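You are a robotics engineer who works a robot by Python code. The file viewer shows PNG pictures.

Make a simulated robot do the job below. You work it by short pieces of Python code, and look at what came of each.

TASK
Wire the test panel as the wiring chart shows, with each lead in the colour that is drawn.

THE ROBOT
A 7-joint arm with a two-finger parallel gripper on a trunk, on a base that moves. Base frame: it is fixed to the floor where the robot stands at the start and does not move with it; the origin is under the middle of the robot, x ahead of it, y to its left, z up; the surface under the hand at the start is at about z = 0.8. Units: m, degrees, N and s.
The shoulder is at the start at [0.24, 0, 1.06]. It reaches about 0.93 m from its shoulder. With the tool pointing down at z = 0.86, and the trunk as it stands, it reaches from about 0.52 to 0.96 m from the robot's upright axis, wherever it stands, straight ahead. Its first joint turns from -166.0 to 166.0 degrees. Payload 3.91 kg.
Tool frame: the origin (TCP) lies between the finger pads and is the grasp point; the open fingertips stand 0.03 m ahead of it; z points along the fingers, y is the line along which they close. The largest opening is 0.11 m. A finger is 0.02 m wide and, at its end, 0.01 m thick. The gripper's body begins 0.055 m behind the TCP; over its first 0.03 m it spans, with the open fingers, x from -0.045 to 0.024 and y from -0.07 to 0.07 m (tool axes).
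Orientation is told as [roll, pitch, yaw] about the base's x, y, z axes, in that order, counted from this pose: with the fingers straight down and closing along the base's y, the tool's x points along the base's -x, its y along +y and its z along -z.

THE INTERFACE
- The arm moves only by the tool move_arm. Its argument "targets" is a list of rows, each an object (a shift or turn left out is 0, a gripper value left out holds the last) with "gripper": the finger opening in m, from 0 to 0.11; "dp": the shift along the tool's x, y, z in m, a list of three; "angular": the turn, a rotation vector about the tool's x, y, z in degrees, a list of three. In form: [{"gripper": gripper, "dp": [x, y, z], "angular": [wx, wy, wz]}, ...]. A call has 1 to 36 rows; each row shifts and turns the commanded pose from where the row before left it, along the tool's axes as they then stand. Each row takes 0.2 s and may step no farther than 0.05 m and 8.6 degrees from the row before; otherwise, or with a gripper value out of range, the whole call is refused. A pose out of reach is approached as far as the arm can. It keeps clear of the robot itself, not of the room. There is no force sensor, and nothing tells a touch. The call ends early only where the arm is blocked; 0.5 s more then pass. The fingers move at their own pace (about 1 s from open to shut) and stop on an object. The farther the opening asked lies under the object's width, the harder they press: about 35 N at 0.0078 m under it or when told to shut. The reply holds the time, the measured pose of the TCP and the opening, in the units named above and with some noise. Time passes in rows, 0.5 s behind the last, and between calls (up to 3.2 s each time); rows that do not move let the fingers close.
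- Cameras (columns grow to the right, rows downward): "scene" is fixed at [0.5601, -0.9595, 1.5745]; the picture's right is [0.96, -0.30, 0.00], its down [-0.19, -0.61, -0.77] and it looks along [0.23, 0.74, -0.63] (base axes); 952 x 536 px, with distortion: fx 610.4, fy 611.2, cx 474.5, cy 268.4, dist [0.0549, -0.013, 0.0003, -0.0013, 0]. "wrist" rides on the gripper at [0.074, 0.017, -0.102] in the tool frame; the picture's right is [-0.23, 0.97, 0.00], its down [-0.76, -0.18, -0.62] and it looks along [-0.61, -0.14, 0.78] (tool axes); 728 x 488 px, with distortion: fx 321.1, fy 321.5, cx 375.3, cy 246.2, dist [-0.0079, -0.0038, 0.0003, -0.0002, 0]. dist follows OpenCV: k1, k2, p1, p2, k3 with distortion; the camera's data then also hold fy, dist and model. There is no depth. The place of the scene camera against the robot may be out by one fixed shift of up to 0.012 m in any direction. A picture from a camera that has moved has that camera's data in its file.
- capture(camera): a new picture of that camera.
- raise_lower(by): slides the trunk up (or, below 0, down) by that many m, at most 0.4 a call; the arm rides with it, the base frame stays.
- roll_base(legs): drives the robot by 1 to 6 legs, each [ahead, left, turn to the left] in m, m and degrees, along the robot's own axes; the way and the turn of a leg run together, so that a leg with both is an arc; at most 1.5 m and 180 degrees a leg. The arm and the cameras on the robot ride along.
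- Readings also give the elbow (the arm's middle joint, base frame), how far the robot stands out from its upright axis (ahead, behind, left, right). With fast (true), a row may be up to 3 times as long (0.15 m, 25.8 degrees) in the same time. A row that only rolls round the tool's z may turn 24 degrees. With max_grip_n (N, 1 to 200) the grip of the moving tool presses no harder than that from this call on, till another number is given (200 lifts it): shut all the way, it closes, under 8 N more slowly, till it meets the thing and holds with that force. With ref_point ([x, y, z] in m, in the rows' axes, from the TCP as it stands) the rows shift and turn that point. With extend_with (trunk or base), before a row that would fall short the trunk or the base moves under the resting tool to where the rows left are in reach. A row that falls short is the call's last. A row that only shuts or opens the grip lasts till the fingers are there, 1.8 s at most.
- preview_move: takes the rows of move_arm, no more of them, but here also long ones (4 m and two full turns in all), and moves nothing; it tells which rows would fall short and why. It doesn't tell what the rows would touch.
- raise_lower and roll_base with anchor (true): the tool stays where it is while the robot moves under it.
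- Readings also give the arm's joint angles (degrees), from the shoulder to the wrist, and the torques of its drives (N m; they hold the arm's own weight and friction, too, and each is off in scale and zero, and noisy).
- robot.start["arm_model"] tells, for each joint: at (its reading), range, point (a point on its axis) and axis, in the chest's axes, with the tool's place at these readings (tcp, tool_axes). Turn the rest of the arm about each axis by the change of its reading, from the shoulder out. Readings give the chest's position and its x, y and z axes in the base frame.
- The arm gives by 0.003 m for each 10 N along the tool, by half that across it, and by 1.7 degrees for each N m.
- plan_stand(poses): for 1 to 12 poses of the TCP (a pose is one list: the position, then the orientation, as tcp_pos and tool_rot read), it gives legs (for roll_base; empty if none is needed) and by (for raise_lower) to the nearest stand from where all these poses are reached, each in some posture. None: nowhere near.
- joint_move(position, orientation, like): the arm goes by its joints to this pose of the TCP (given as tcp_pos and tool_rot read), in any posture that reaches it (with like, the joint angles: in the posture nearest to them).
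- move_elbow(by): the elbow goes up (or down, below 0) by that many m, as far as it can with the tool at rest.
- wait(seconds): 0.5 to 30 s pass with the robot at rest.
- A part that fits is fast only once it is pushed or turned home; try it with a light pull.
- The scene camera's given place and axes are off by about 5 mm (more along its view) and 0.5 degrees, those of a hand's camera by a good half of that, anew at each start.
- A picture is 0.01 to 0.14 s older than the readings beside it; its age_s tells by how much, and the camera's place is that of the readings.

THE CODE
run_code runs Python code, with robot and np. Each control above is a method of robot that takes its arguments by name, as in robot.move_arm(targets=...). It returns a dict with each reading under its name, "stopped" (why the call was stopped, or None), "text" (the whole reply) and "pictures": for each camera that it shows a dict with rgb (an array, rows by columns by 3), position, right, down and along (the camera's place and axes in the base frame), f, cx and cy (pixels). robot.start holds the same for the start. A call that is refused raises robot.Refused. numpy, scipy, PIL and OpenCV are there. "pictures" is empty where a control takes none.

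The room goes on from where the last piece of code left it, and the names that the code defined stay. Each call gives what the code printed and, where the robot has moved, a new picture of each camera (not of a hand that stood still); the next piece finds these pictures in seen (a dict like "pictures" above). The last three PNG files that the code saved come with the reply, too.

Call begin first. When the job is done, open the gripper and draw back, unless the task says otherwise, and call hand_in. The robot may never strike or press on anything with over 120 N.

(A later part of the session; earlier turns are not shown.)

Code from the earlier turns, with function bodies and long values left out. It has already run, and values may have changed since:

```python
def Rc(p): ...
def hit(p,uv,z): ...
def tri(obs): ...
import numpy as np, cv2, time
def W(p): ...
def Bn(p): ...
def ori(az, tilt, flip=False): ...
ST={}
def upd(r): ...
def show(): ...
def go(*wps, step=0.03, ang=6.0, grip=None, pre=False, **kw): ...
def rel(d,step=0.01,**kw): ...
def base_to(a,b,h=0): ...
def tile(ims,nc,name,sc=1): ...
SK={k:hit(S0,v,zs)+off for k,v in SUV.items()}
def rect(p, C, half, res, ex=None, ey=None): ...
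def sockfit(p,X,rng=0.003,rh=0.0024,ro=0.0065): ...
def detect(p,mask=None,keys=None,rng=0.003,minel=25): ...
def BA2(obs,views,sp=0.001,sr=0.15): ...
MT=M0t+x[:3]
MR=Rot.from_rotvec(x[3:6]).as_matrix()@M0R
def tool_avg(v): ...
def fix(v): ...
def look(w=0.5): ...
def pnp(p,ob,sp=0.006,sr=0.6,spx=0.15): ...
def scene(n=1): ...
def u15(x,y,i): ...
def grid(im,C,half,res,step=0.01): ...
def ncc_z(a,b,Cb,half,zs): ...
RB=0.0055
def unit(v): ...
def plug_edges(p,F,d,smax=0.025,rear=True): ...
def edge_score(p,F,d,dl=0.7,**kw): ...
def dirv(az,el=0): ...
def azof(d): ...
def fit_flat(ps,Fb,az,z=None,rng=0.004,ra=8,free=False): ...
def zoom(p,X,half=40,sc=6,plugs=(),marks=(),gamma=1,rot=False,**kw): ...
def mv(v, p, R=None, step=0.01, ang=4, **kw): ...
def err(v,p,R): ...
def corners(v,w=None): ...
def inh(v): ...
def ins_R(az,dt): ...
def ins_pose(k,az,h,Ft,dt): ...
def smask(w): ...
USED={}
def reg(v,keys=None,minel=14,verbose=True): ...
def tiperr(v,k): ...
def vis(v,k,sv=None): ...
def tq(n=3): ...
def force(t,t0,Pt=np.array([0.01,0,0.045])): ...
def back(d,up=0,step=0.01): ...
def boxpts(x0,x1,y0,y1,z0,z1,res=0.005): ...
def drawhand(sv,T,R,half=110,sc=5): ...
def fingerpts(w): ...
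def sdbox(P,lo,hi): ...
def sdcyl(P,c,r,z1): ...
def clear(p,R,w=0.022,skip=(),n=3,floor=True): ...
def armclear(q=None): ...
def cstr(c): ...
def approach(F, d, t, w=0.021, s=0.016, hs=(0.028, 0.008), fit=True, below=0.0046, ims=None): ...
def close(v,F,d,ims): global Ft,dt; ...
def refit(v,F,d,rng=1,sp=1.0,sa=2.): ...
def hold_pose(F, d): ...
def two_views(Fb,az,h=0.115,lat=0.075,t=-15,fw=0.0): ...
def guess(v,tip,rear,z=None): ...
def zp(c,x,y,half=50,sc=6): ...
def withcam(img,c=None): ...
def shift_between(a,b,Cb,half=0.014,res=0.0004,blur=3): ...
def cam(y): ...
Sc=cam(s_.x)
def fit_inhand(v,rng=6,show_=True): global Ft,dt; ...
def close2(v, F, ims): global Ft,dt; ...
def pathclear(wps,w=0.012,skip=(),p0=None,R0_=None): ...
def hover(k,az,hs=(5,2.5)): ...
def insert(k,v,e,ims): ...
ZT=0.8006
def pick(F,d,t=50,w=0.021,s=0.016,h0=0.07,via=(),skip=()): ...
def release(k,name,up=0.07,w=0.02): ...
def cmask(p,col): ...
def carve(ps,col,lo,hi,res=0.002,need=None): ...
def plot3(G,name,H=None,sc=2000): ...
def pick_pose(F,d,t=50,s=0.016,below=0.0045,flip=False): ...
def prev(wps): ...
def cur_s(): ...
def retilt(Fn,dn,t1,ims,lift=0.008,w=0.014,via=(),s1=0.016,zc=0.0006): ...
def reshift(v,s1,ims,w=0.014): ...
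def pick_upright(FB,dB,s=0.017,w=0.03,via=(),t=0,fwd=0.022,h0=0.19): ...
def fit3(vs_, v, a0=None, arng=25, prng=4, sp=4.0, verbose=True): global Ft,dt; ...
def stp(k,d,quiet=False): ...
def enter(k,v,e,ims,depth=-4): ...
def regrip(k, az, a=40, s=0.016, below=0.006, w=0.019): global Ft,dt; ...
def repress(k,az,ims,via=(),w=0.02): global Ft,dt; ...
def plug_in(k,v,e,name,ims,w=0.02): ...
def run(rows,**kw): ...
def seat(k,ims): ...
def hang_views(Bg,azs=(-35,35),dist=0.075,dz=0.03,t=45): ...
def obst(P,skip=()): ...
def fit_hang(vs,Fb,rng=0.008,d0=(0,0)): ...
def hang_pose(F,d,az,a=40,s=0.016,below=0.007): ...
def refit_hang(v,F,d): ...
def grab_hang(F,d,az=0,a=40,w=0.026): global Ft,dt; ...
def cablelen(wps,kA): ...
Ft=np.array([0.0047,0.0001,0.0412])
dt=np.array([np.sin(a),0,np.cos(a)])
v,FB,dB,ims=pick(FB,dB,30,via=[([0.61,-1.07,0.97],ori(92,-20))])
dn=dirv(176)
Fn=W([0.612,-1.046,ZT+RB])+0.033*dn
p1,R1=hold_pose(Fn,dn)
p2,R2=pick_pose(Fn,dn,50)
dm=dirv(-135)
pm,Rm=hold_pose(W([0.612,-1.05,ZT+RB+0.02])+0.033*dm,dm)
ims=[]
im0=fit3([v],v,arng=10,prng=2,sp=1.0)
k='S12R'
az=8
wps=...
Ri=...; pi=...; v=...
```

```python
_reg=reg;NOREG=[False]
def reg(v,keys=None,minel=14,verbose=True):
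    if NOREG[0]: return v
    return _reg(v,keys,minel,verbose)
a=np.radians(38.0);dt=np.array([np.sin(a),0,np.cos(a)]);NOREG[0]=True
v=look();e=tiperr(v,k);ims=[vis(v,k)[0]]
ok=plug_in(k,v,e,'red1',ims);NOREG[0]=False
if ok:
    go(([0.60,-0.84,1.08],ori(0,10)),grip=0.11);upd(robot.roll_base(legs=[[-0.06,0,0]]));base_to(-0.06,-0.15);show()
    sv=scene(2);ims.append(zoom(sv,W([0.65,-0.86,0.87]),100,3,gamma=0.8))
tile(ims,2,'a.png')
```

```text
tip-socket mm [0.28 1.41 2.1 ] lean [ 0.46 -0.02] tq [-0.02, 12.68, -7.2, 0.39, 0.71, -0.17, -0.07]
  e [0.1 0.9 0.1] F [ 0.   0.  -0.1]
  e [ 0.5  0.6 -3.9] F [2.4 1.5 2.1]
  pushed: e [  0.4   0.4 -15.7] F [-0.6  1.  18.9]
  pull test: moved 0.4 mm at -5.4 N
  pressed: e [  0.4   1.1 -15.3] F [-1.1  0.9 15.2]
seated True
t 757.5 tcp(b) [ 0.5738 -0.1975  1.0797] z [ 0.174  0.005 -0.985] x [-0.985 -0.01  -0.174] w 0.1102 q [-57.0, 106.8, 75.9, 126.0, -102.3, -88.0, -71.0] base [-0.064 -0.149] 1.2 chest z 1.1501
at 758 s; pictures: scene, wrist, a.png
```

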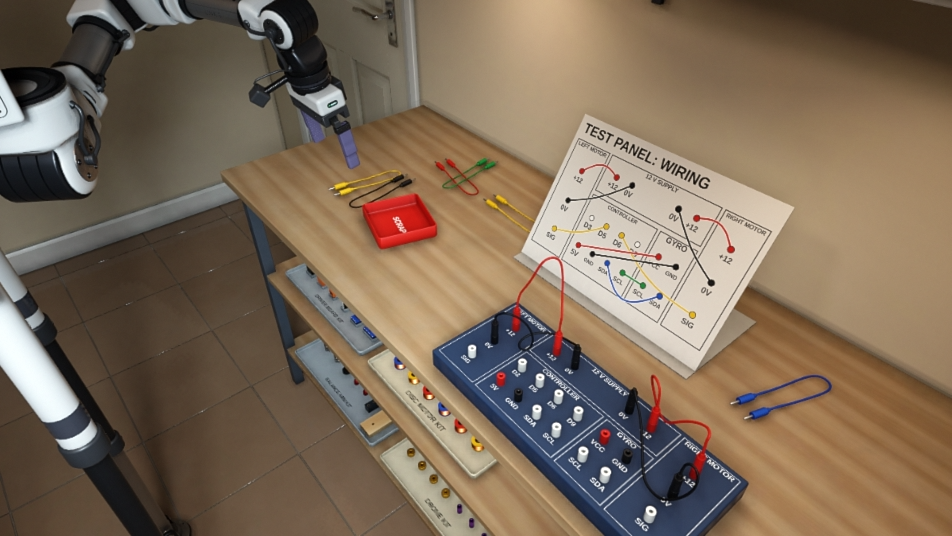

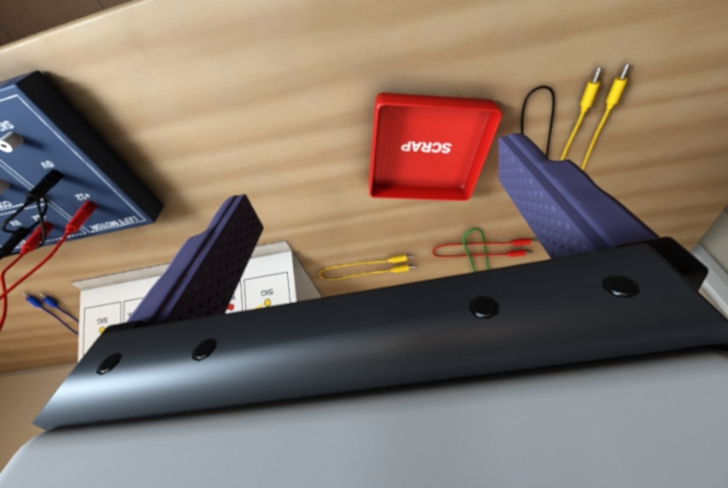

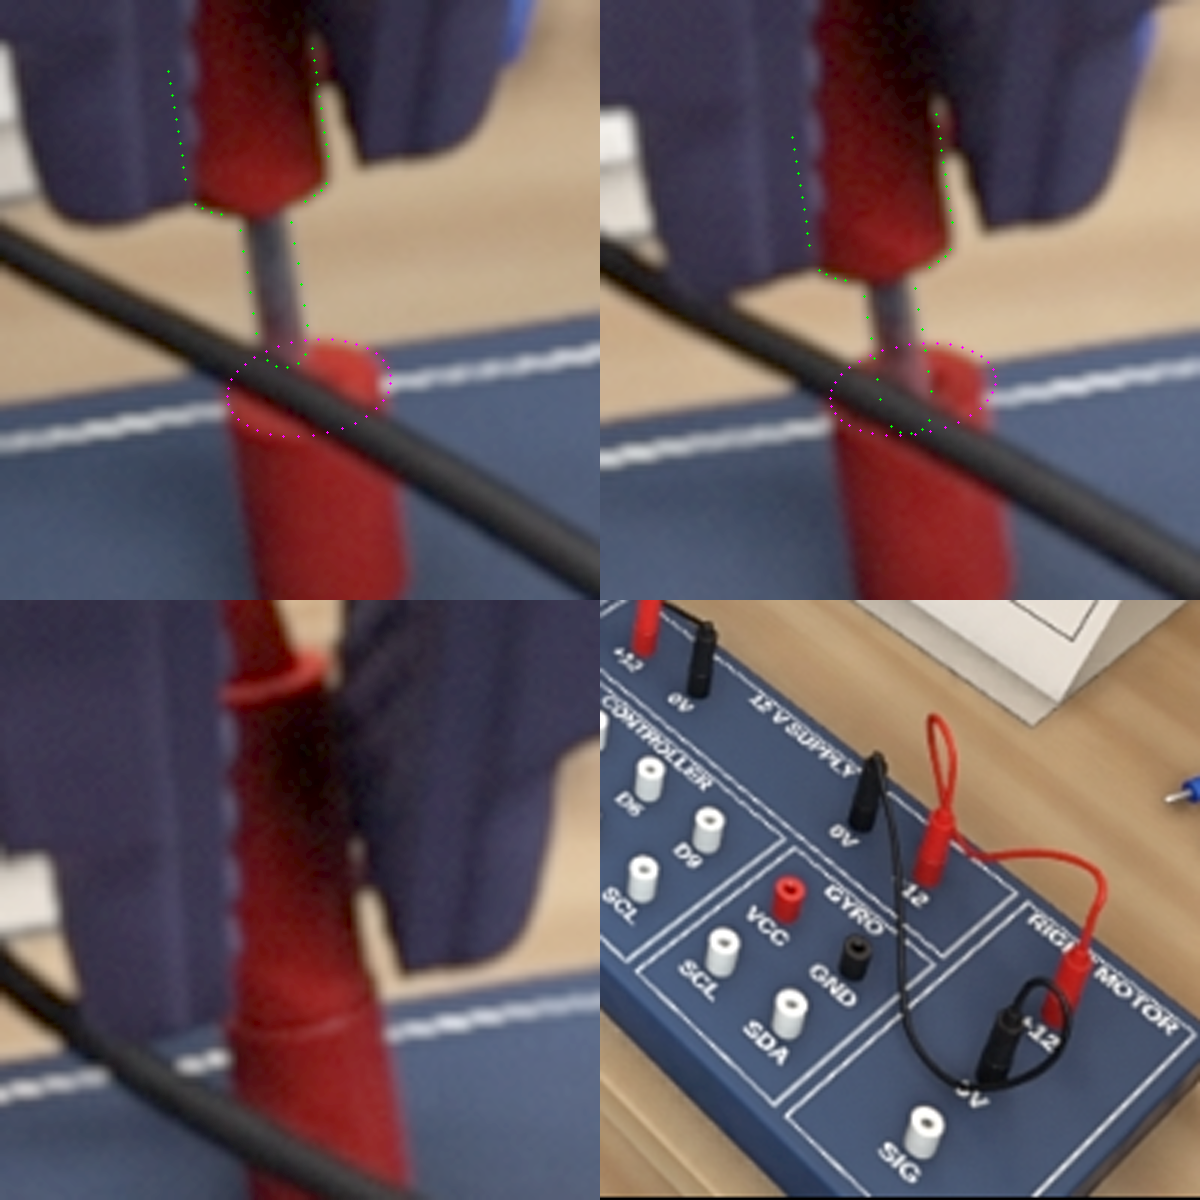

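```python
v=look()
for z in (0.835,0.84): print(Bn(hit(v,[(376,92),(504,100),(472,202),(368,198)],z)),Bn(hit(Sc,[(381,239),(438,224),(417,193),(362,204)],z)))
go(([0.70,0.04,0.95],ori(-5,-15)),ang=8);v=look();show()
go(([0.82,0.02,0.98],ori(-5,0)),ang=8);v2=look();show()
Cc=W([0.76,0.02,ZT+RB]);tile([grid(rect(u,Cc,0.14,0.0004),Cc,0.14,0.0004,0.02) for u in (v,v2)],2,'a.png')
```

```text
[[ 0.6288 -0.1943  0.835 ]
 [ 0.6678 -0.0652  0.835 ]
 [ 0.8034 -0.0972  0.835 ]
 [ 0.7606 -0.2336  0.835 ]] [[ 0.6413 -0.2073  0.835 ]
 [ 0.7624 -0.2391  0.835 ]
 [ 0.7977 -0.1127  0.835 ]
 [ 0.6786 -0.0724  0.835 ]]
[[ 0.6268 -0.1942  0.84  ]
 [ 0.6651 -0.067   0.84  ]
 [ 0.7986 -0.0985  0.84  ]
 [ 0.7566 -0.2328  0.84  ]] [[ 0.6381 -0.2133  0.84  ]
 [ 0.7583 -0.2449  0.84  ]
 [ 0.7934 -0.1193  0.84  ]
 [ 0.6752 -0.0793  0.84  ]]
t 761.7 tcp(b) [0.7002 0.042  0.9492] z [-0.256  0.019 -0.966] x [-0.963  0.079  0.257] w 0.1102 q [-55.0, 93.2, 94.6, 77.5, -98.4, -100.3, -16.6] base [-0.064 -0.149] 1.2 chest z 1.1526
t 763.7 tcp(b) [0.8204 0.016  0.9806] z [-0.005  0.006 -1.   ] x [-0.996  0.089  0.005] w 0.1102 q [-41.3, 93.3, 90.8, 56.9, -93.0, -91.4, -9.3] base [-0.064 -0.149] 1.2 chest z 1.1567
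at 764 s; pictures: scene, wrist, a.png
```

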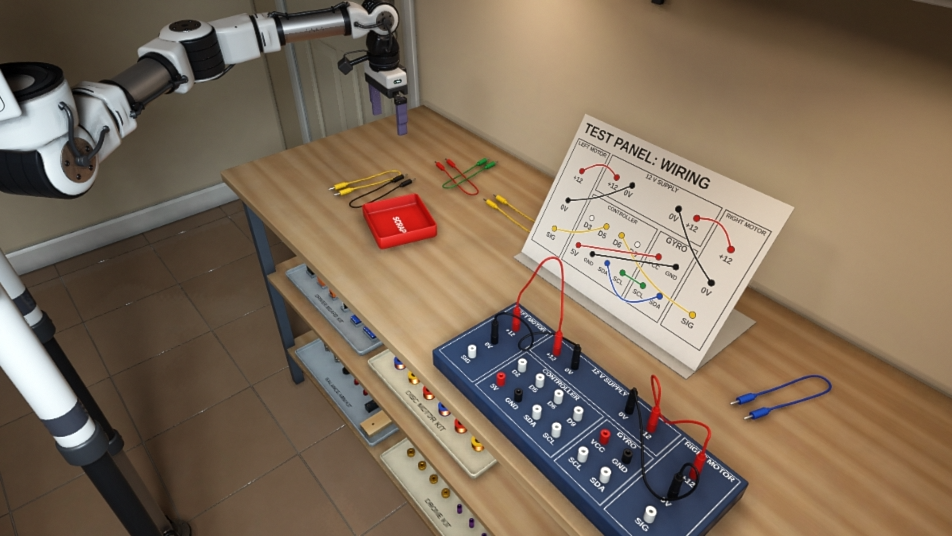

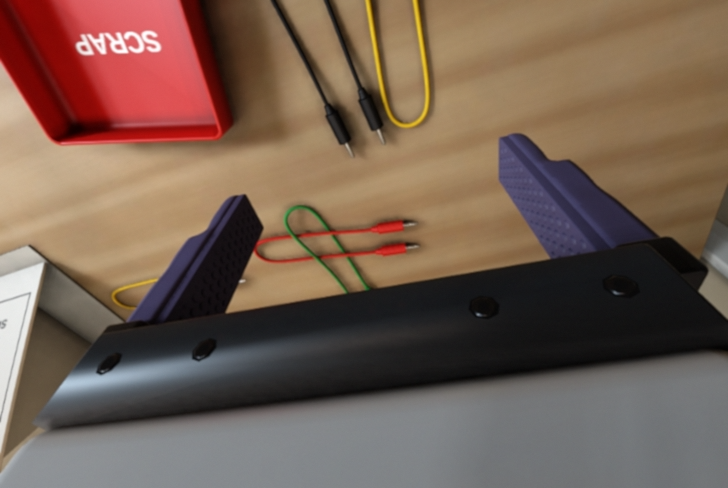

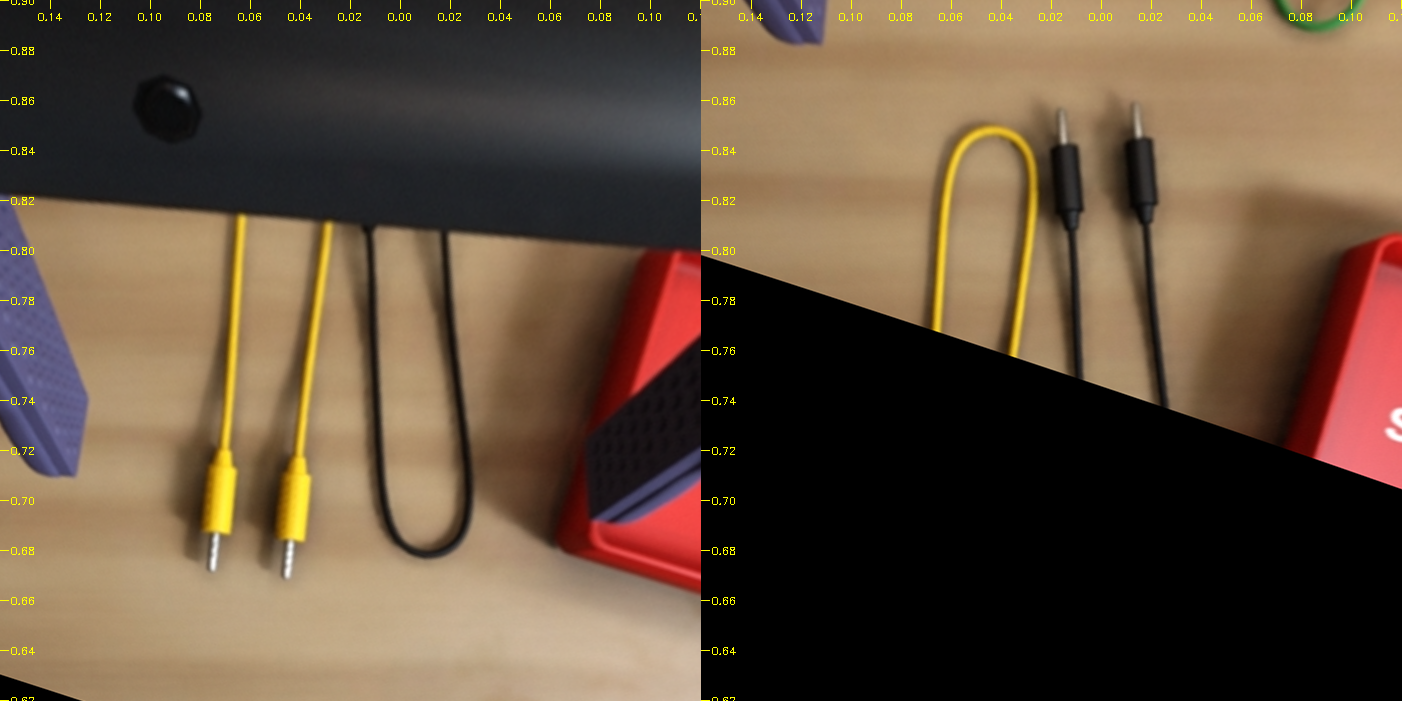

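```python
TRAYC=np.array([0.717,-0.152])
Fa,da=fit_flat([v],(0.687,0.0735),177,rng=0.002)
go(([0.64,-0.05,1.0],ori(-3,0)));base_to(0.02,-0.03);show()
pp,Rp=pick_pose(Fa,da,50);print(prev([(Bn(pp)+[0,0,0.07],Rp),(Bn(pp),Rp)]))
v,Fa,da,ims=pick(Fa,da,50)
v=close2(v,Fa,ims);Ft[1]=0.0001;rel([0,0,0.02])
wps=[([0.72,0.08,0.92],ori(-3,-25)),([0.70,0.09,1.02],ori(-20,5)),([0.64,0.08,1.13],ins_R(-55,dt))];pathclear(wps);print(prev(wps))
go(*wps,step=0.015,ang=4);show();v=look(1.5);ims.append(fit3([v],v,arng=8,prng=2,sp=1.0));tile(ims,3,'a.png')
```

```text
plug front [0.6878 0.074  0.8061] az 172.6 el 0.0 score 9.7
t 767.3 tcp(b) [0.7224 0.0679 0.9975] z [ 0.005 -0.004 -1.   ] x [-0.998  0.058 -0.005] w 0.1102 q [-65.7, 95.2, 85.9, 109.0, -96.2, -91.7, -39.4] base [ 0.017 -0.034] 0.9 chest z 1.1509
every row is in reach
at grasp: finger/table:1 box/table:34 rail/table:45 wrist/table:70
path: finger/table:71
t 769.9 tcp(b) [0.7182 0.0678 0.8995] z [-0.759  0.099 -0.644] x [-0.639  0.083  0.765] w 0.0203 q [-36.5, 96.4, 119.6, 69.4, -123.5, -112.7, -18.7] base [ 0.017 -0.034] 0.9 chest z 1.149
arm [(175, 'table'), (195, 'wall')]
err mm [-0.8  1.1  0.4] deg [-0.   -0.15  0.1 ] w 0.0203 tq [-0.12, 19.89, -5.61, -1.37, -0.21, -0.83, -0.08]
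  refit [-0.4 -0.   0.3] score 9.5
err mm [-0.  -0.2 -0.5] deg [ 0.06  0.36 -0.2 ] w 0.0203 tq [0.01, 20.03, -5.37, -1.45, -0.22, -0.9, -0.09]
  refit [0.2 0.3 0.2] score 7.7
err mm [ 0.4 -0.4  0.4] deg [-0.03 -0.09  0.15] w 0.0203 tq [-0.39, 19.87, -5.3, -1.34, -0.17, -0.89, -0.11]
  refit [-0.3 -0.   0.1] score 7.5
width 0.0105
  inhand fit [-0.01 -0.32  1.24] score 7.5 Ft [0.004  0.0003 0.0401] a 40.1 s 16.7 below 4.2
path: finger/table:37 finger/table:104 wrist/shelf:178
every row is in reach
t 783.7 tcp(b) [0.6412 0.08   1.1302] z [ 0.37  -0.53  -0.763] x [-0.439  0.624 -0.647] w 0.0107 q [-93.6, 88.9, 66.1, 123.7, -118.7, -73.2, 23.2] base [ 0.017 -0.034] 0.9 chest z 1.1464
  fit3 Ft [0.0036 0.     0.0398] a 37.6 score 9.2
at 785 s; pictures: scene, wrist, a.png
```

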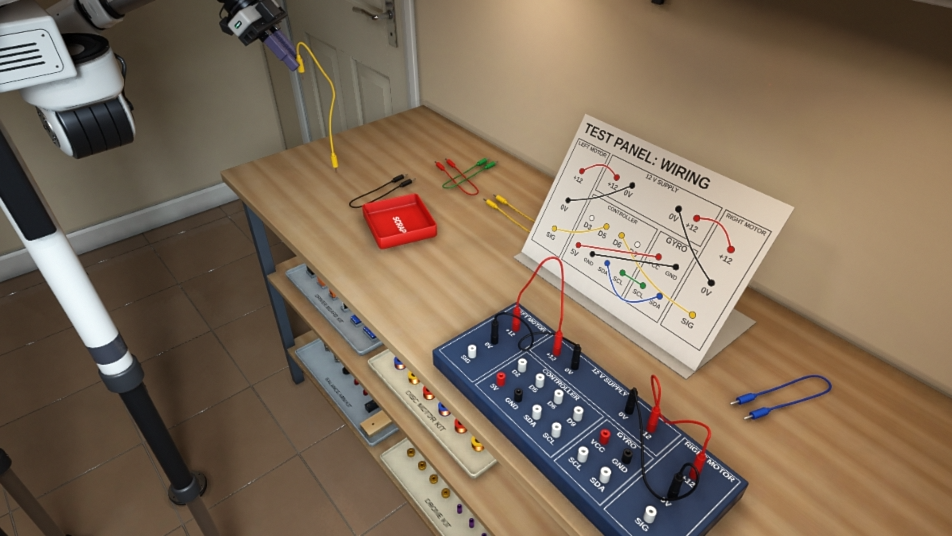

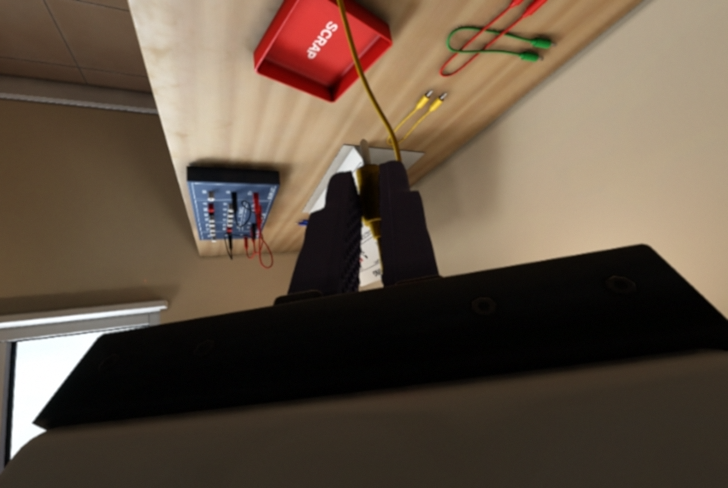

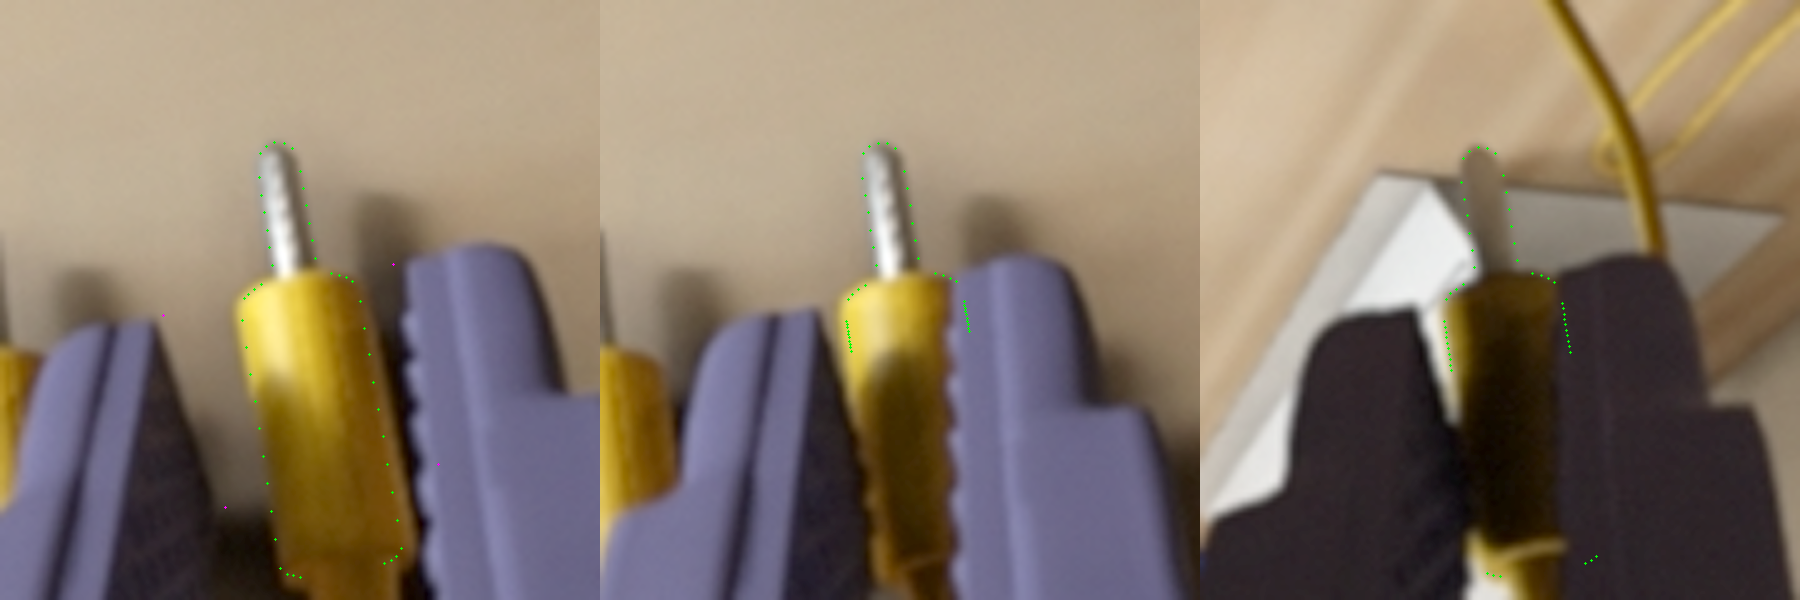

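```python
def seta(a,F=None):
    global Ft,dt
    dt=np.array([np.sin(np.radians(a)),0,np.cos(np.radians(a))])
    if F is not None: Ft=np.array(F)
seta(39.3,[0.0038,0.0,0.040])
def deliver_A(k,az,base,h=0.03):
    pi,Ri=ins_pose(k,az,h,Ft,dt);pb=Bn(pi);print(cstr(clear(*ins_pose(k,az,-0.016,Ft,dt),0.02,skip=[k])))
    p=Bn(ST['p']);bs=Bn(list(ST['r']['robot x, y, heading'][:2])+[0])
    go(([0.43-base[0]+bs[0],p[1],1.13],Ri),step=0.015,ang=4)
    upd(robot.roll_base(legs=[[float(base[0]-bs[0]),0,0]]));base_to(*base);show();upd(robot.wait(seconds=2))
    wps=[([0.43,pb[1],1.13],Ri),([0.43,pb[1],pb[2]+0.005],Ri),(pb,Ri)];t=prev(wps);print(t)
    if pathclear(wps)<4 or 'short' in t: raise Exception('path')
    go(wps[0],step=0.015);upd(robot.wait(seconds=2));go(wps[1],step=0.015);upd(robot.wait(seconds=1));go(wps[2],step=0.01);show();print(armclear())
    return hover(k,az)
k='LSIG';az=-60
v,e=deliver_A(k,az,(-0.22,-0.60));sv=scene(2);tile(vis(v,k,sv),3,'a.png')
```

```text
finger/panel:22 finger/L0:23 finger/V5:57
t 793.9 tcp(b) [ 0.4295 -0.4722  1.13  ] z [ 0.314 -0.546 -0.777] x [-0.391  0.672 -0.629] w 0.0107 q [-88.5, 88.5, 68.1, 118.4, -118.1, -75.5, 28.4] base [-0.222 -0.587] 0.7 chest z 1.1567
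every row is in reach
path: finger/LSIG:275 finger/panel:115 finger/L0:40
t 808.2 tcp(b) [ 0.5718 -0.5535  0.9376] z [ 0.315 -0.548 -0.775] x [-0.386  0.672 -0.632] w 0.0107 q [-66.1, 78.8, 88.4, 101.3, -98.3, -59.0, 30.9] base [-0.222 -0.587] 0.7 chest z 1.1485
[(216, 'L0'), (216, 'panel')]
reg ['LSIG'] dT [ 0.3  0.3 -0.2] rms 0.02
tip-socket mm [-0.53 -0.16 12.28] lean [-0.03  0.13] tq [-0.18, 14.96, -8.9, 2.33, -0.31, 0.68, -0.09]
tip-socket mm [1.32 0.03 3.56] lean [-0.03  0.09] tq [-0.02, 15.35, -8.56, 2.24, -0.29, 0.66, -0.07]
tip-socket mm [-0.19  0.21  2.78] lean [-0.08  0.09] tq [-0.17, 15.02, -8.93, 2.45, -0.32, 0.65, -0.02]
at 812 s; pictures: scene, wrist, a.png
```

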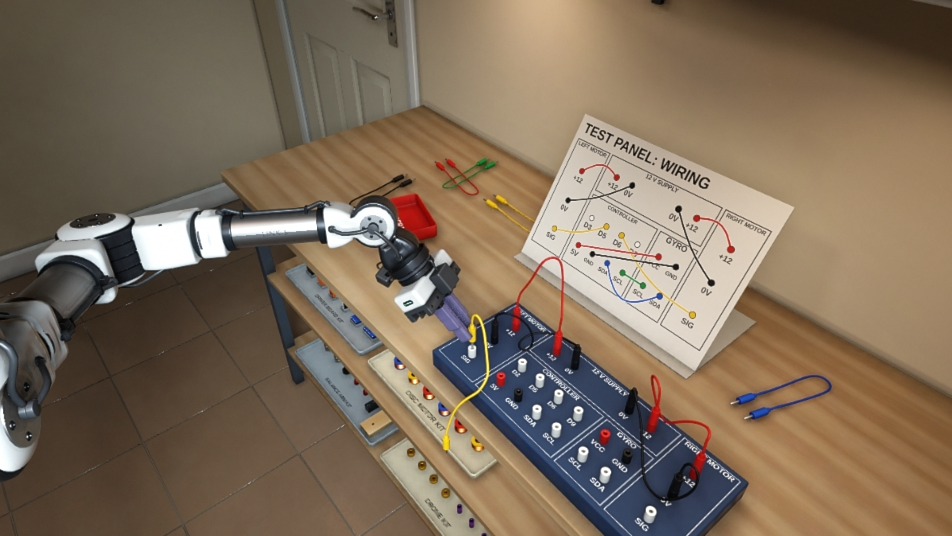

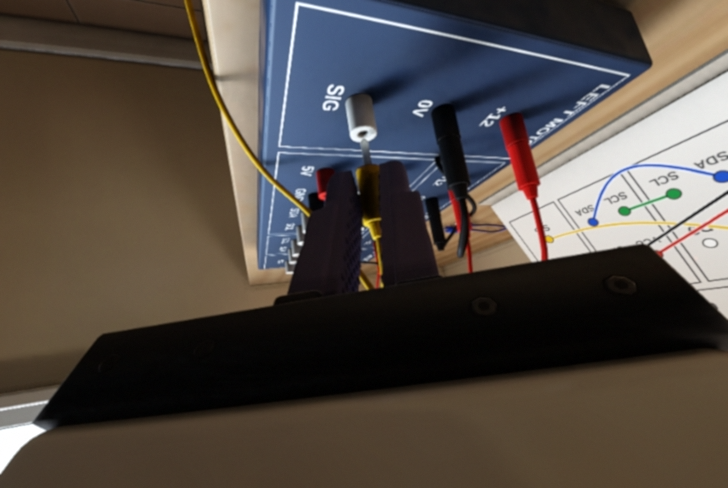

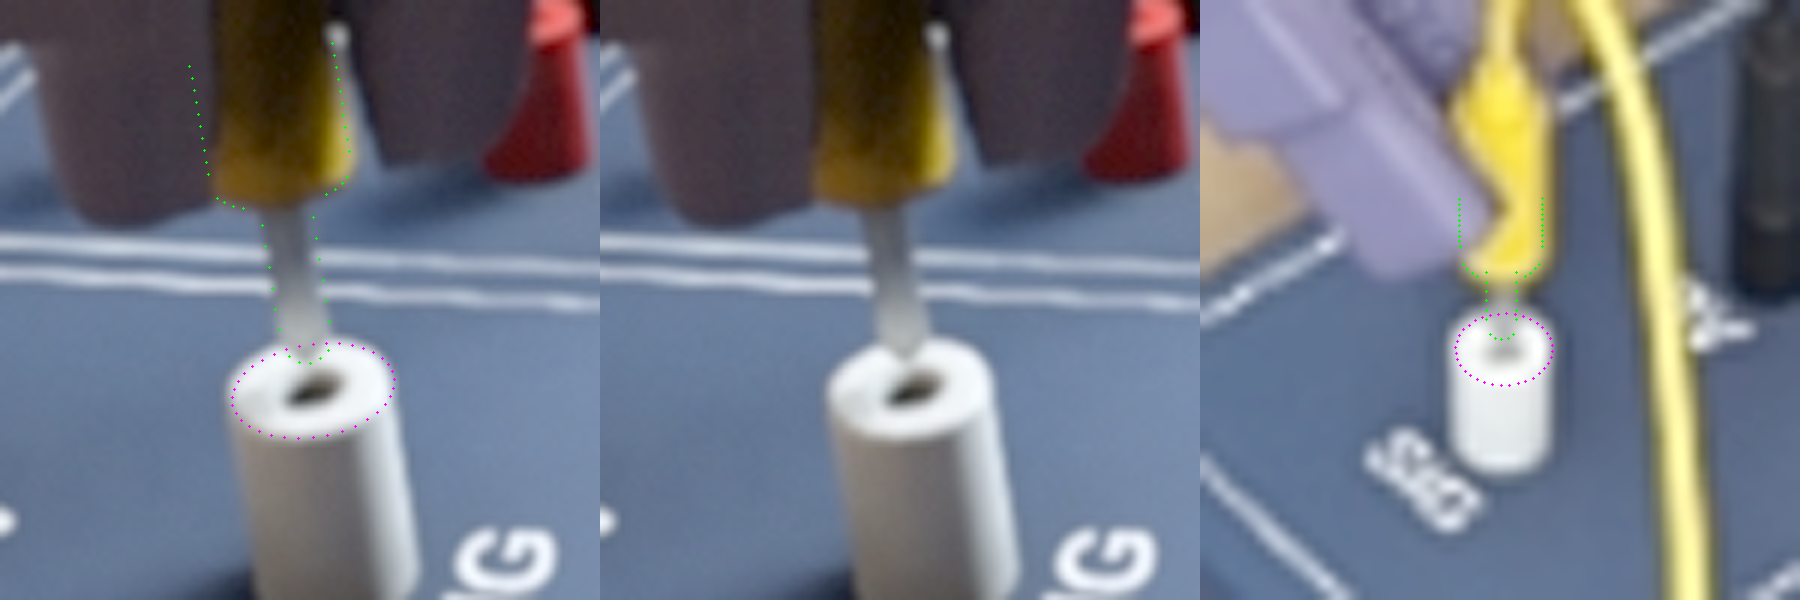

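```python
ims=[];ok=plug_in(k,v,e,'yellow1',ims)
def to_front(b,base_b,az=-30):
    p=Bn(ST['p']);go(([0.47,p[1],max(p[2],0.99)],ori(-50,40)),grip=0.11,step=0.02)
    bs=Bn(list(ST['r']['robot x, y, heading'][:2])+[0])
    upd(robot.roll_base(legs=[[float(-0.33-bs[0]),0,0]]))
    if abs(base_b-bs[1])>0.03: base_to(-0.33,base_b)
    wps=[([0.39,b+0.05,0.93],ori(az,42)),([0.39,b+0.05,0.80],ori(az,45))];t=prev(wps)
    if pathclear(wps,0.11)<8 or 'short' in t: raise Exception(t)
    go(*wps,step=0.02)
if ok:
    to_front(-0.60,-0.55);vs=hang_views([0.50,-0.60,0.70],dist=0.10)
    tile([u['rgb'][:330] for u in vs],2,'b.png')
tile(ims,2,'a.png',0.6)
```

```text
e [-0.6 -1.   0.1] F [-0.  -0.1 -0.1]
  e [-0.   0.8  0.3] F [-0.1 -0.2  0. ]
  e [ 0.3  0.5 -3.8] F [1.3 2.3 1.4]
no sockets
no sockets
no sockets
no sockets
no sockets
  pushed: e [  0.4   0.6 -15.8] F [-0.6  0.1 16.6]
no sockets
no sockets
  pull test: moved 0.7 mm at -2.5 N
no sockets
no sockets
  pressed: e [ -0.5  -0.1 -15.4] F [-1.4 -0.1 16. ]
seated True
path: finger/panel:120 finger/table:64
path: finger/table:51
path: finger/table:54
t 852.3 tcp(b) [ 0.4171 -0.656   0.7281] z [ 0.583  0.402 -0.706] x [-0.582 -0.399 -0.708] w 0.1099 q [-37.9, 21.0, 79.7, 101.0, 23.0, -93.1, -73.1] base [-0.329 -0.557] 1.0 chest z 1.1516
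at 852 s; pictures: scene, wrist, b.png, a.png
```

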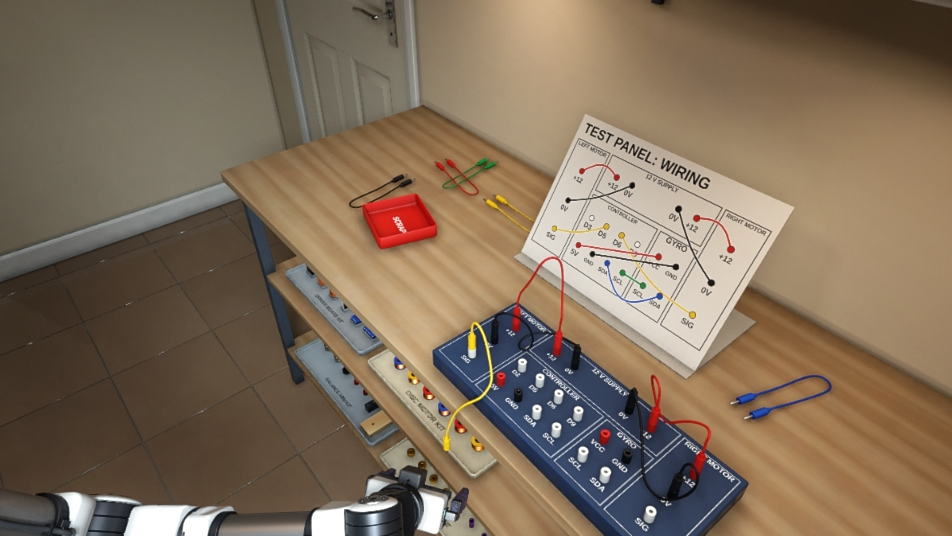

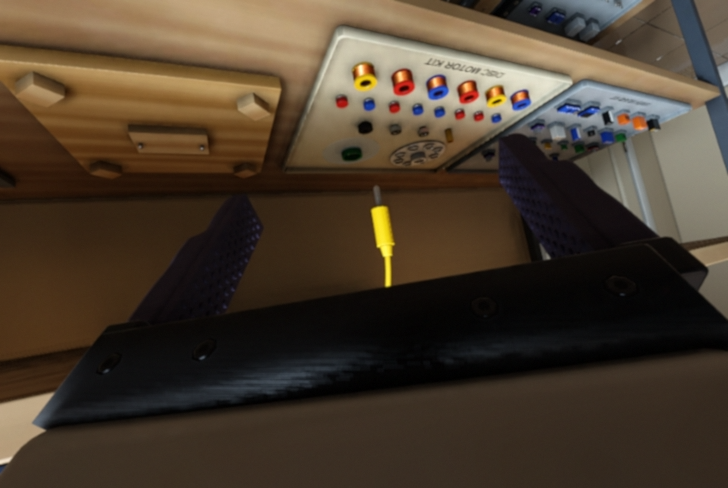

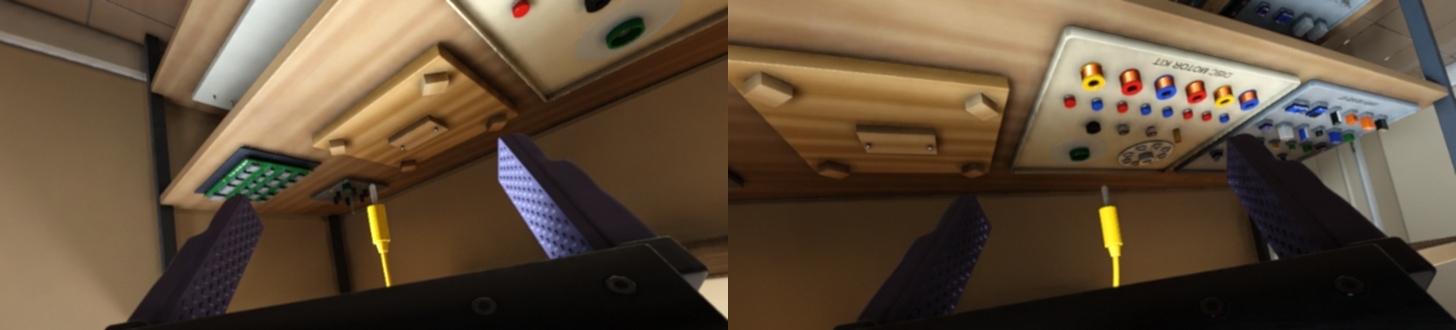

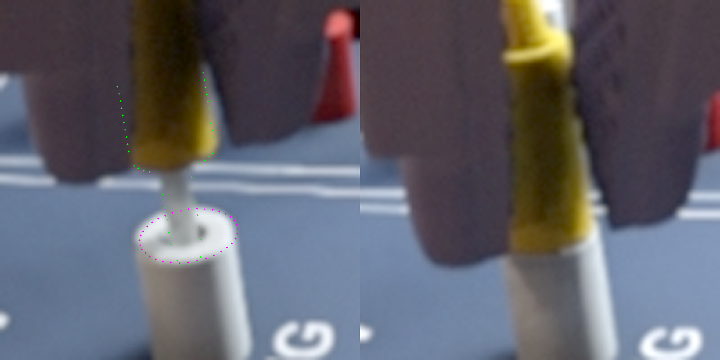

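```python
def _reg2(v,keys=None,minel=14,verbose=True):
    keys=[k for k in (keys or SK) if k not in USED]
    ob=detect(v,smask(max(v['r']['width'],0.0)),keys,rng=0.0016,minel=minel)
    if not ob: return v
    c,y,e=pnp(v,ob,sp=0.0005,sr=0.08,spx=0.35)
    c['TR']=Rc(c)@MR.T;c['T']=c['position']-c['TR']@MT
    if verbose: print('reg',list(ob),'dT',(Bn(c['T']-v['T'])*1000).round(1),'rms %.2f'%e)
    return c
_reg=_reg2
def do_B(vs,uv0,uv1,k,kA,az,mid=None,low=False):
    X,e_=tri([(vs[0],uv0),(vs[1],uv1)]);print(Bn(X),e_)
    FB,dB=fit_hang(vs,Bn(X),0.002);ims0=[zoom(u,FB-0.005*dB,50,6,[(FB,dB)],gamma=0.7,rot=True) for u in vs[:1]]
    v,ims=grab_hang(FB,dB);show()
    pi,Ri=ins_pose(k,az,0.03,Ft,dt);R=ST['R'];p=Bn(ST['p']);print(cstr(clear(*ins_pose(k,az,-0.016,Ft,dt),0.02,skip=[k])))
    wps=[(p+[-0.012,0,0.015],R),([p[0]-0.015,p[1],0.94],R)]
    if pathclear(wps)<5: raise Exception('path')
    go(*wps,step=0.015)
    if Bn(ST['r']['elbow'])[2]<1.05: upd(robot.move_elbow(by=float(1.1-Bn(ST['r']['elbow'])[2])));upd(robot.wait(seconds=0.5))
    show();print(Bn(ST['r']['elbow']))
    wps=[(m,Ri) for m in mid]+[(Bn(pi),Ri)];t=prev(wps);print('cable',cablelen(wps,kA),t)
    if pathclear(wps)<5 or 'short' in t or cablelen(wps,kA)>0.235: raise Exception('path')
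    go(*wps,step=0.012);show();print(armclear())
    v,e=hover(k,az);tile(ims0+ims[1:]+[vis(v,k)[0]],3,'a.png');return v,e
k='D5';az=0
v,e=do_B(vs,(376,206),(380,207),k,'LSIG',az,mid=[[0.53,-0.64,0.97],[0.59,-0.68,0.96]])
```

```text
[ 0.5    -0.6065  0.6979] [array([-0.1, -0.3]), array([0. , 0.3])]
hanging [ 0.4998 -0.6076  0.6982] lean [0.7 2. ] score 11.8
grasp finger/table:35 box/table:39 rail/table:49
path: finger/table:71
  refit [-0.5 -1.1] score 9.1
err mm [ 0.6 -0.3 -0.5] deg [-0.06  0.16 -0.07] w 0.0258 tq [-0.1, 8.72, -4.49, 7.52, 0.51, 0.57, -0.09]
  refit [-0.2 -0.6] score 5.5
width 0.0105
  inhand fit [ 2.55 -0.02 -0.19] score 5.9 Ft [0.007  0.0001 0.0385] a 39.8 s 17.4 below 7.6
t 860.3 tcp(b) [ 0.4798 -0.6086  0.7301] z [ 0.65   0.026 -0.76 ] x [-0.76   0.025 -0.649] w 0.0105 q [-54.7, 31.9, 86.3, 100.8, -6.4, -69.8, -38.6] base [-0.329 -0.557] 1.0 chest z 1.1513
finger/D6:16 finger/D3:16 finger/panel:22
path: finger/table:35 finger/table:17
t 866.1 tcp(b) [ 0.4647 -0.6081  0.9422] z [ 0.651  0.03  -0.758] x [-0.759  0.024 -0.651] w 0.0105 q [-50.4, 82.9, 94.2, 118.5, -42.8, -77.0, -71.6] base [-0.329 -0.557] 1.0 chest z 1.1521
[ 0.1619 -0.2941  1.1023]
cable 0.12944187923036016 every row is in reach
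path: finger/LSIG:78 finger/GND:75 finger/D5:51
t 869.8 tcp(b) [ 0.6046 -0.6872  0.9346] z [ 0.643  0.001 -0.766] x [-0.766 -0.001 -0.643] w 0.0105 q [-28.0, 81.5, 89.7, 84.2, -46.7, -68.3, -62.5] base [-0.329 -0.557] 1.0 chest z 1.1526
[(195, 'LSIG'), (199, 'GND')]
reg ['D3', 'D5', 'D6', 'D9', 'SDA', 'SCL', 'VCC', 'gGND'] dT [-0.4 -0.4 -0.3] rms 0.16
tip-socket mm [ 0.91 -0.91 12.3 ] lean [0.15 0.04] tq [-0.12, 18.09, -8.39, 1.46, 0.69, 0.33, -0.07]
tip-socket mm [-0.56 -0.37  5.13] lean [0.13 0.05] tq [-0.05, 18.71, -8.56, 1.48, 0.71, 0.3, -0.11]
tip-socket mm [ 0.25 -0.07  2.76] lean [0.15 0.03] tq [-0.24, 18.73, -8.38, 1.47, 0.71, 0.35, -0.06]
at 874 s; pictures: scene, wrist, a.png
```

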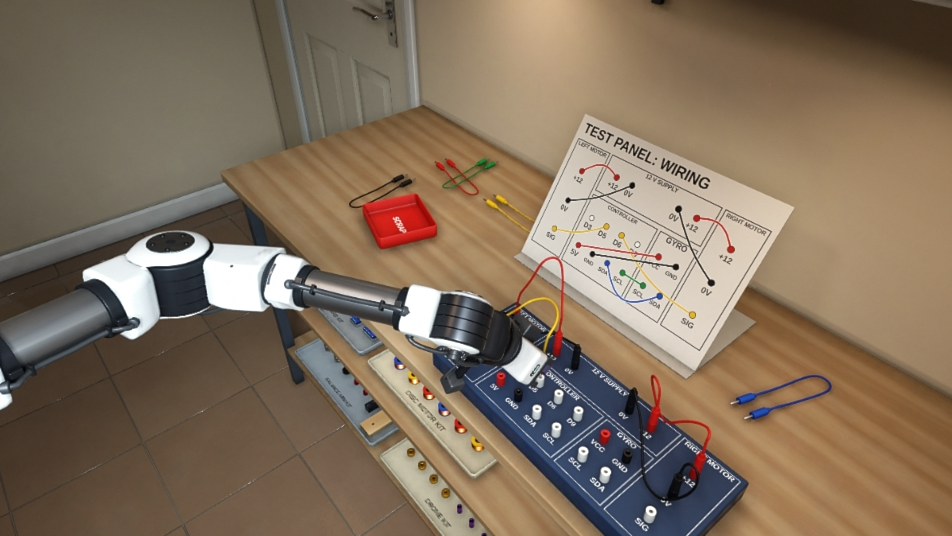

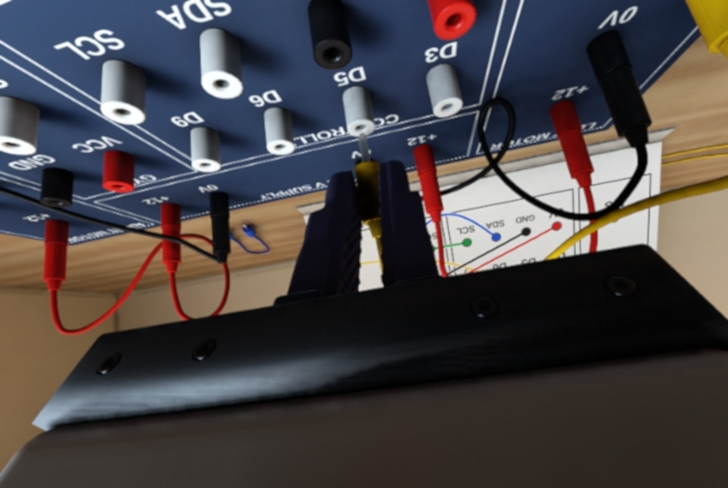

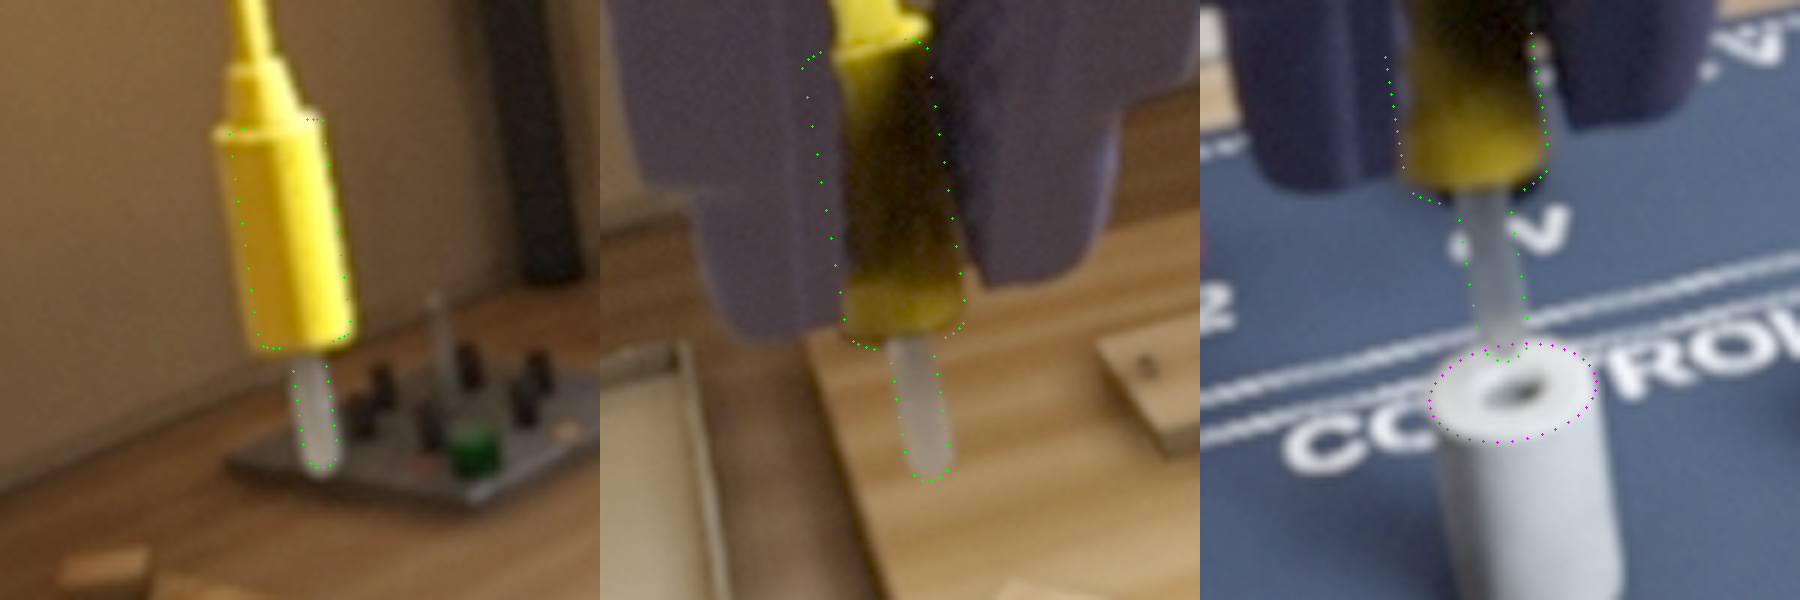

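```python
import inspect
print(k,az,Ft,dt,e)
show()
```

```text
D5 0 [0.007  0.0001 0.0385] [0.6406 0.     0.7679] [ 0.2452 -0.0664  2.7576]
t 873.9 tcp(b) [ 0.6053 -0.6866  0.9088] z [ 0.643  0.001 -0.766] x [-0.766 -0.001 -0.643] w 0.0105 q [-27.7, 80.4, 91.5, 83.3, -45.4, -66.4, -63.6] base [-0.329 -0.557] 1.0 chest z 1.1503
at 874 s; pictures: none, as the robot has not moved
```

```python
v=reg(look(),verbose=False)
ims=[vis(v,k)[0],vis(v,k)[1]]
Ft0,dt0=Ft.copy(),dt.copy()
im=fit3([v],v,a0=48,arng=14,prng=2,sp=1.0)
ims.append(vis(v,k)[0])
print(tiperr(v,k))
tile(ims,3,'a.png')
```

```text
fit3 Ft [0.0064 0.0001 0.0385] a 40.2 score 8.0
tip-socket mm [ 0.62 -0.07  3.13] lean [-0.21  0.03] tq [-0.02, 18.44, -8.47, 1.53, 0.65, 0.34, -0.06]
[ 0.6214 -0.0676  3.1266]
at 874 s; pictures: scene, wrist, a.png
```

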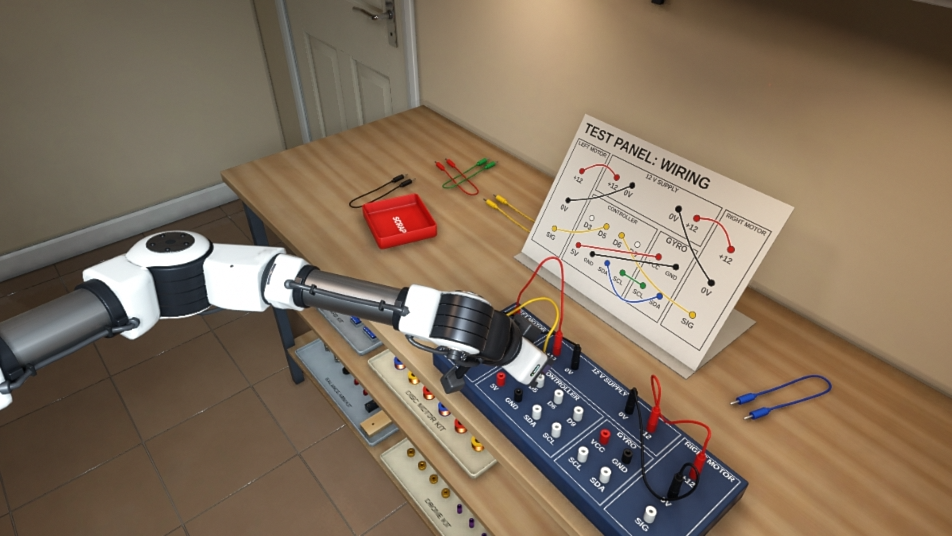

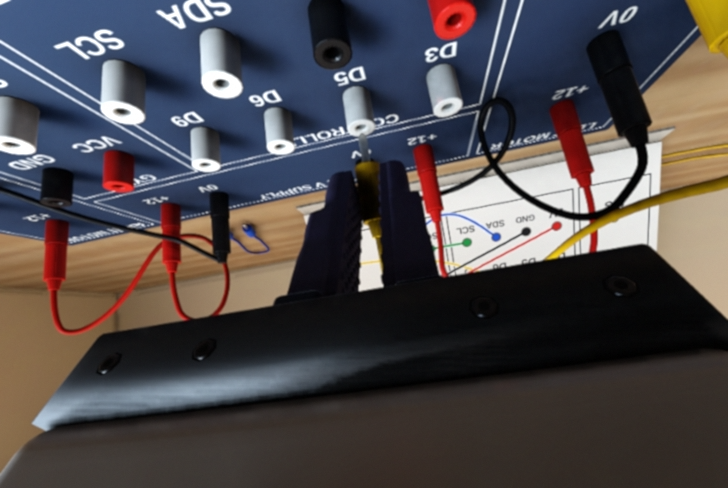

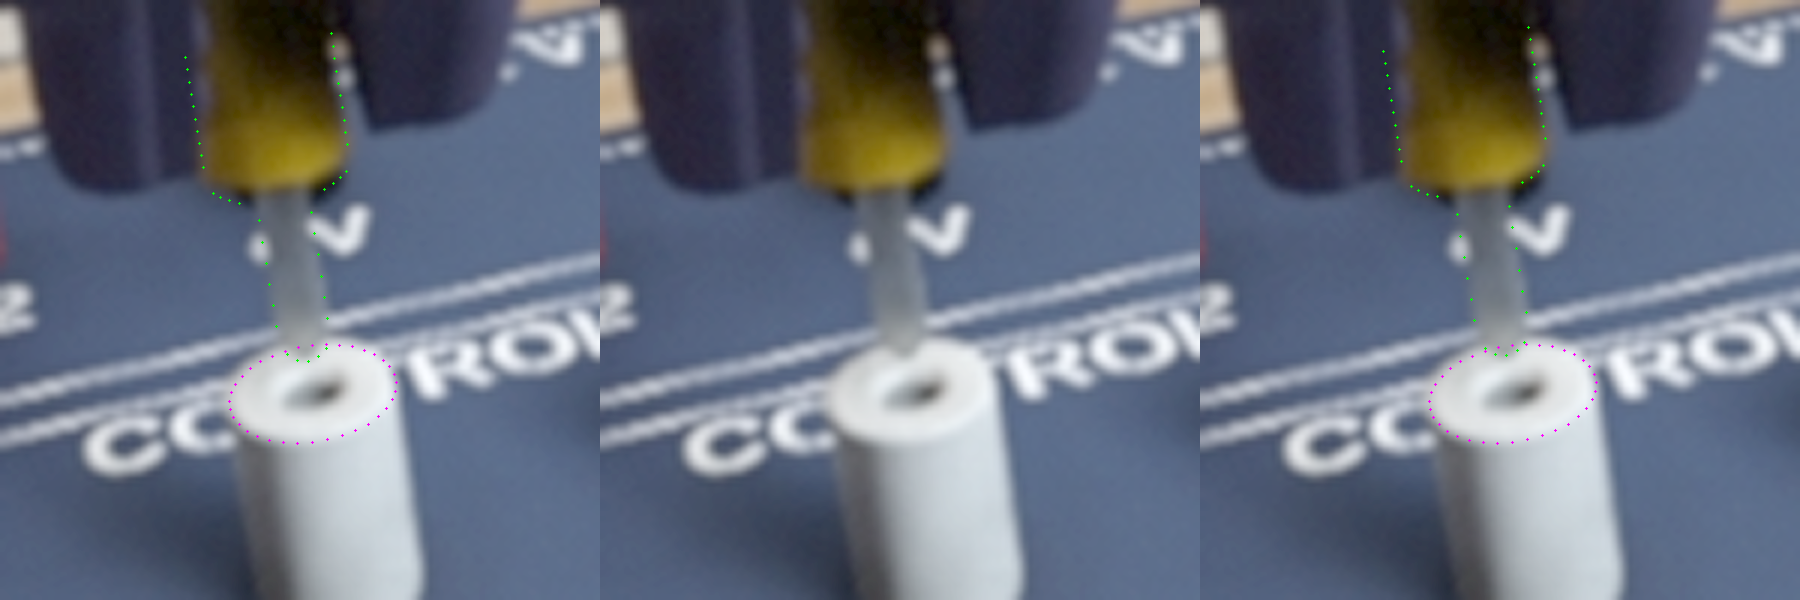

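```python
Ft=(Ft+Ft0)/2;dt=unit(dt+dt0)
e=tiperr(v,k)
ims=[];ok=plug_in(k,v,e,'yellow1',ims)
tile(ims,3,'a.png');show()
```

```text
tip-socket mm [ 0.46 -0.08  2.97] lean [-0.03  0.03] tq [-0.02, 18.44, -8.47, 1.53, 0.65, 0.34, -0.06]
  e [ 0.6 -0.2  0.3] F [ 0.4  0.  -0.4]
  e [ 0.9  0.2 -3.8] F [ 2.5 -0.4  1.5]
  pushed: e [  0.7   0.  -16.2] F [-2.   1.2 17.9]
  pull test: moved 0.1 mm at -3.0 N
  pressed: e [  0.8   0.  -16.1] F [ 1.  -0.8 14. ]
seated True
t 904.8 tcp(b) [ 0.5828 -0.6858  0.9862] z [ 0.64  -0.001 -0.768] x [-0.768 -0.003 -0.64 ] w 0.0197 q [-30.4, 86.3, 87.2, 90.7, -51.3, -73.1, -63.9] base [-0.329 -0.557] 1.0 chest z 1.1502
at 905 s; pictures: scene, wrist, a.png
```

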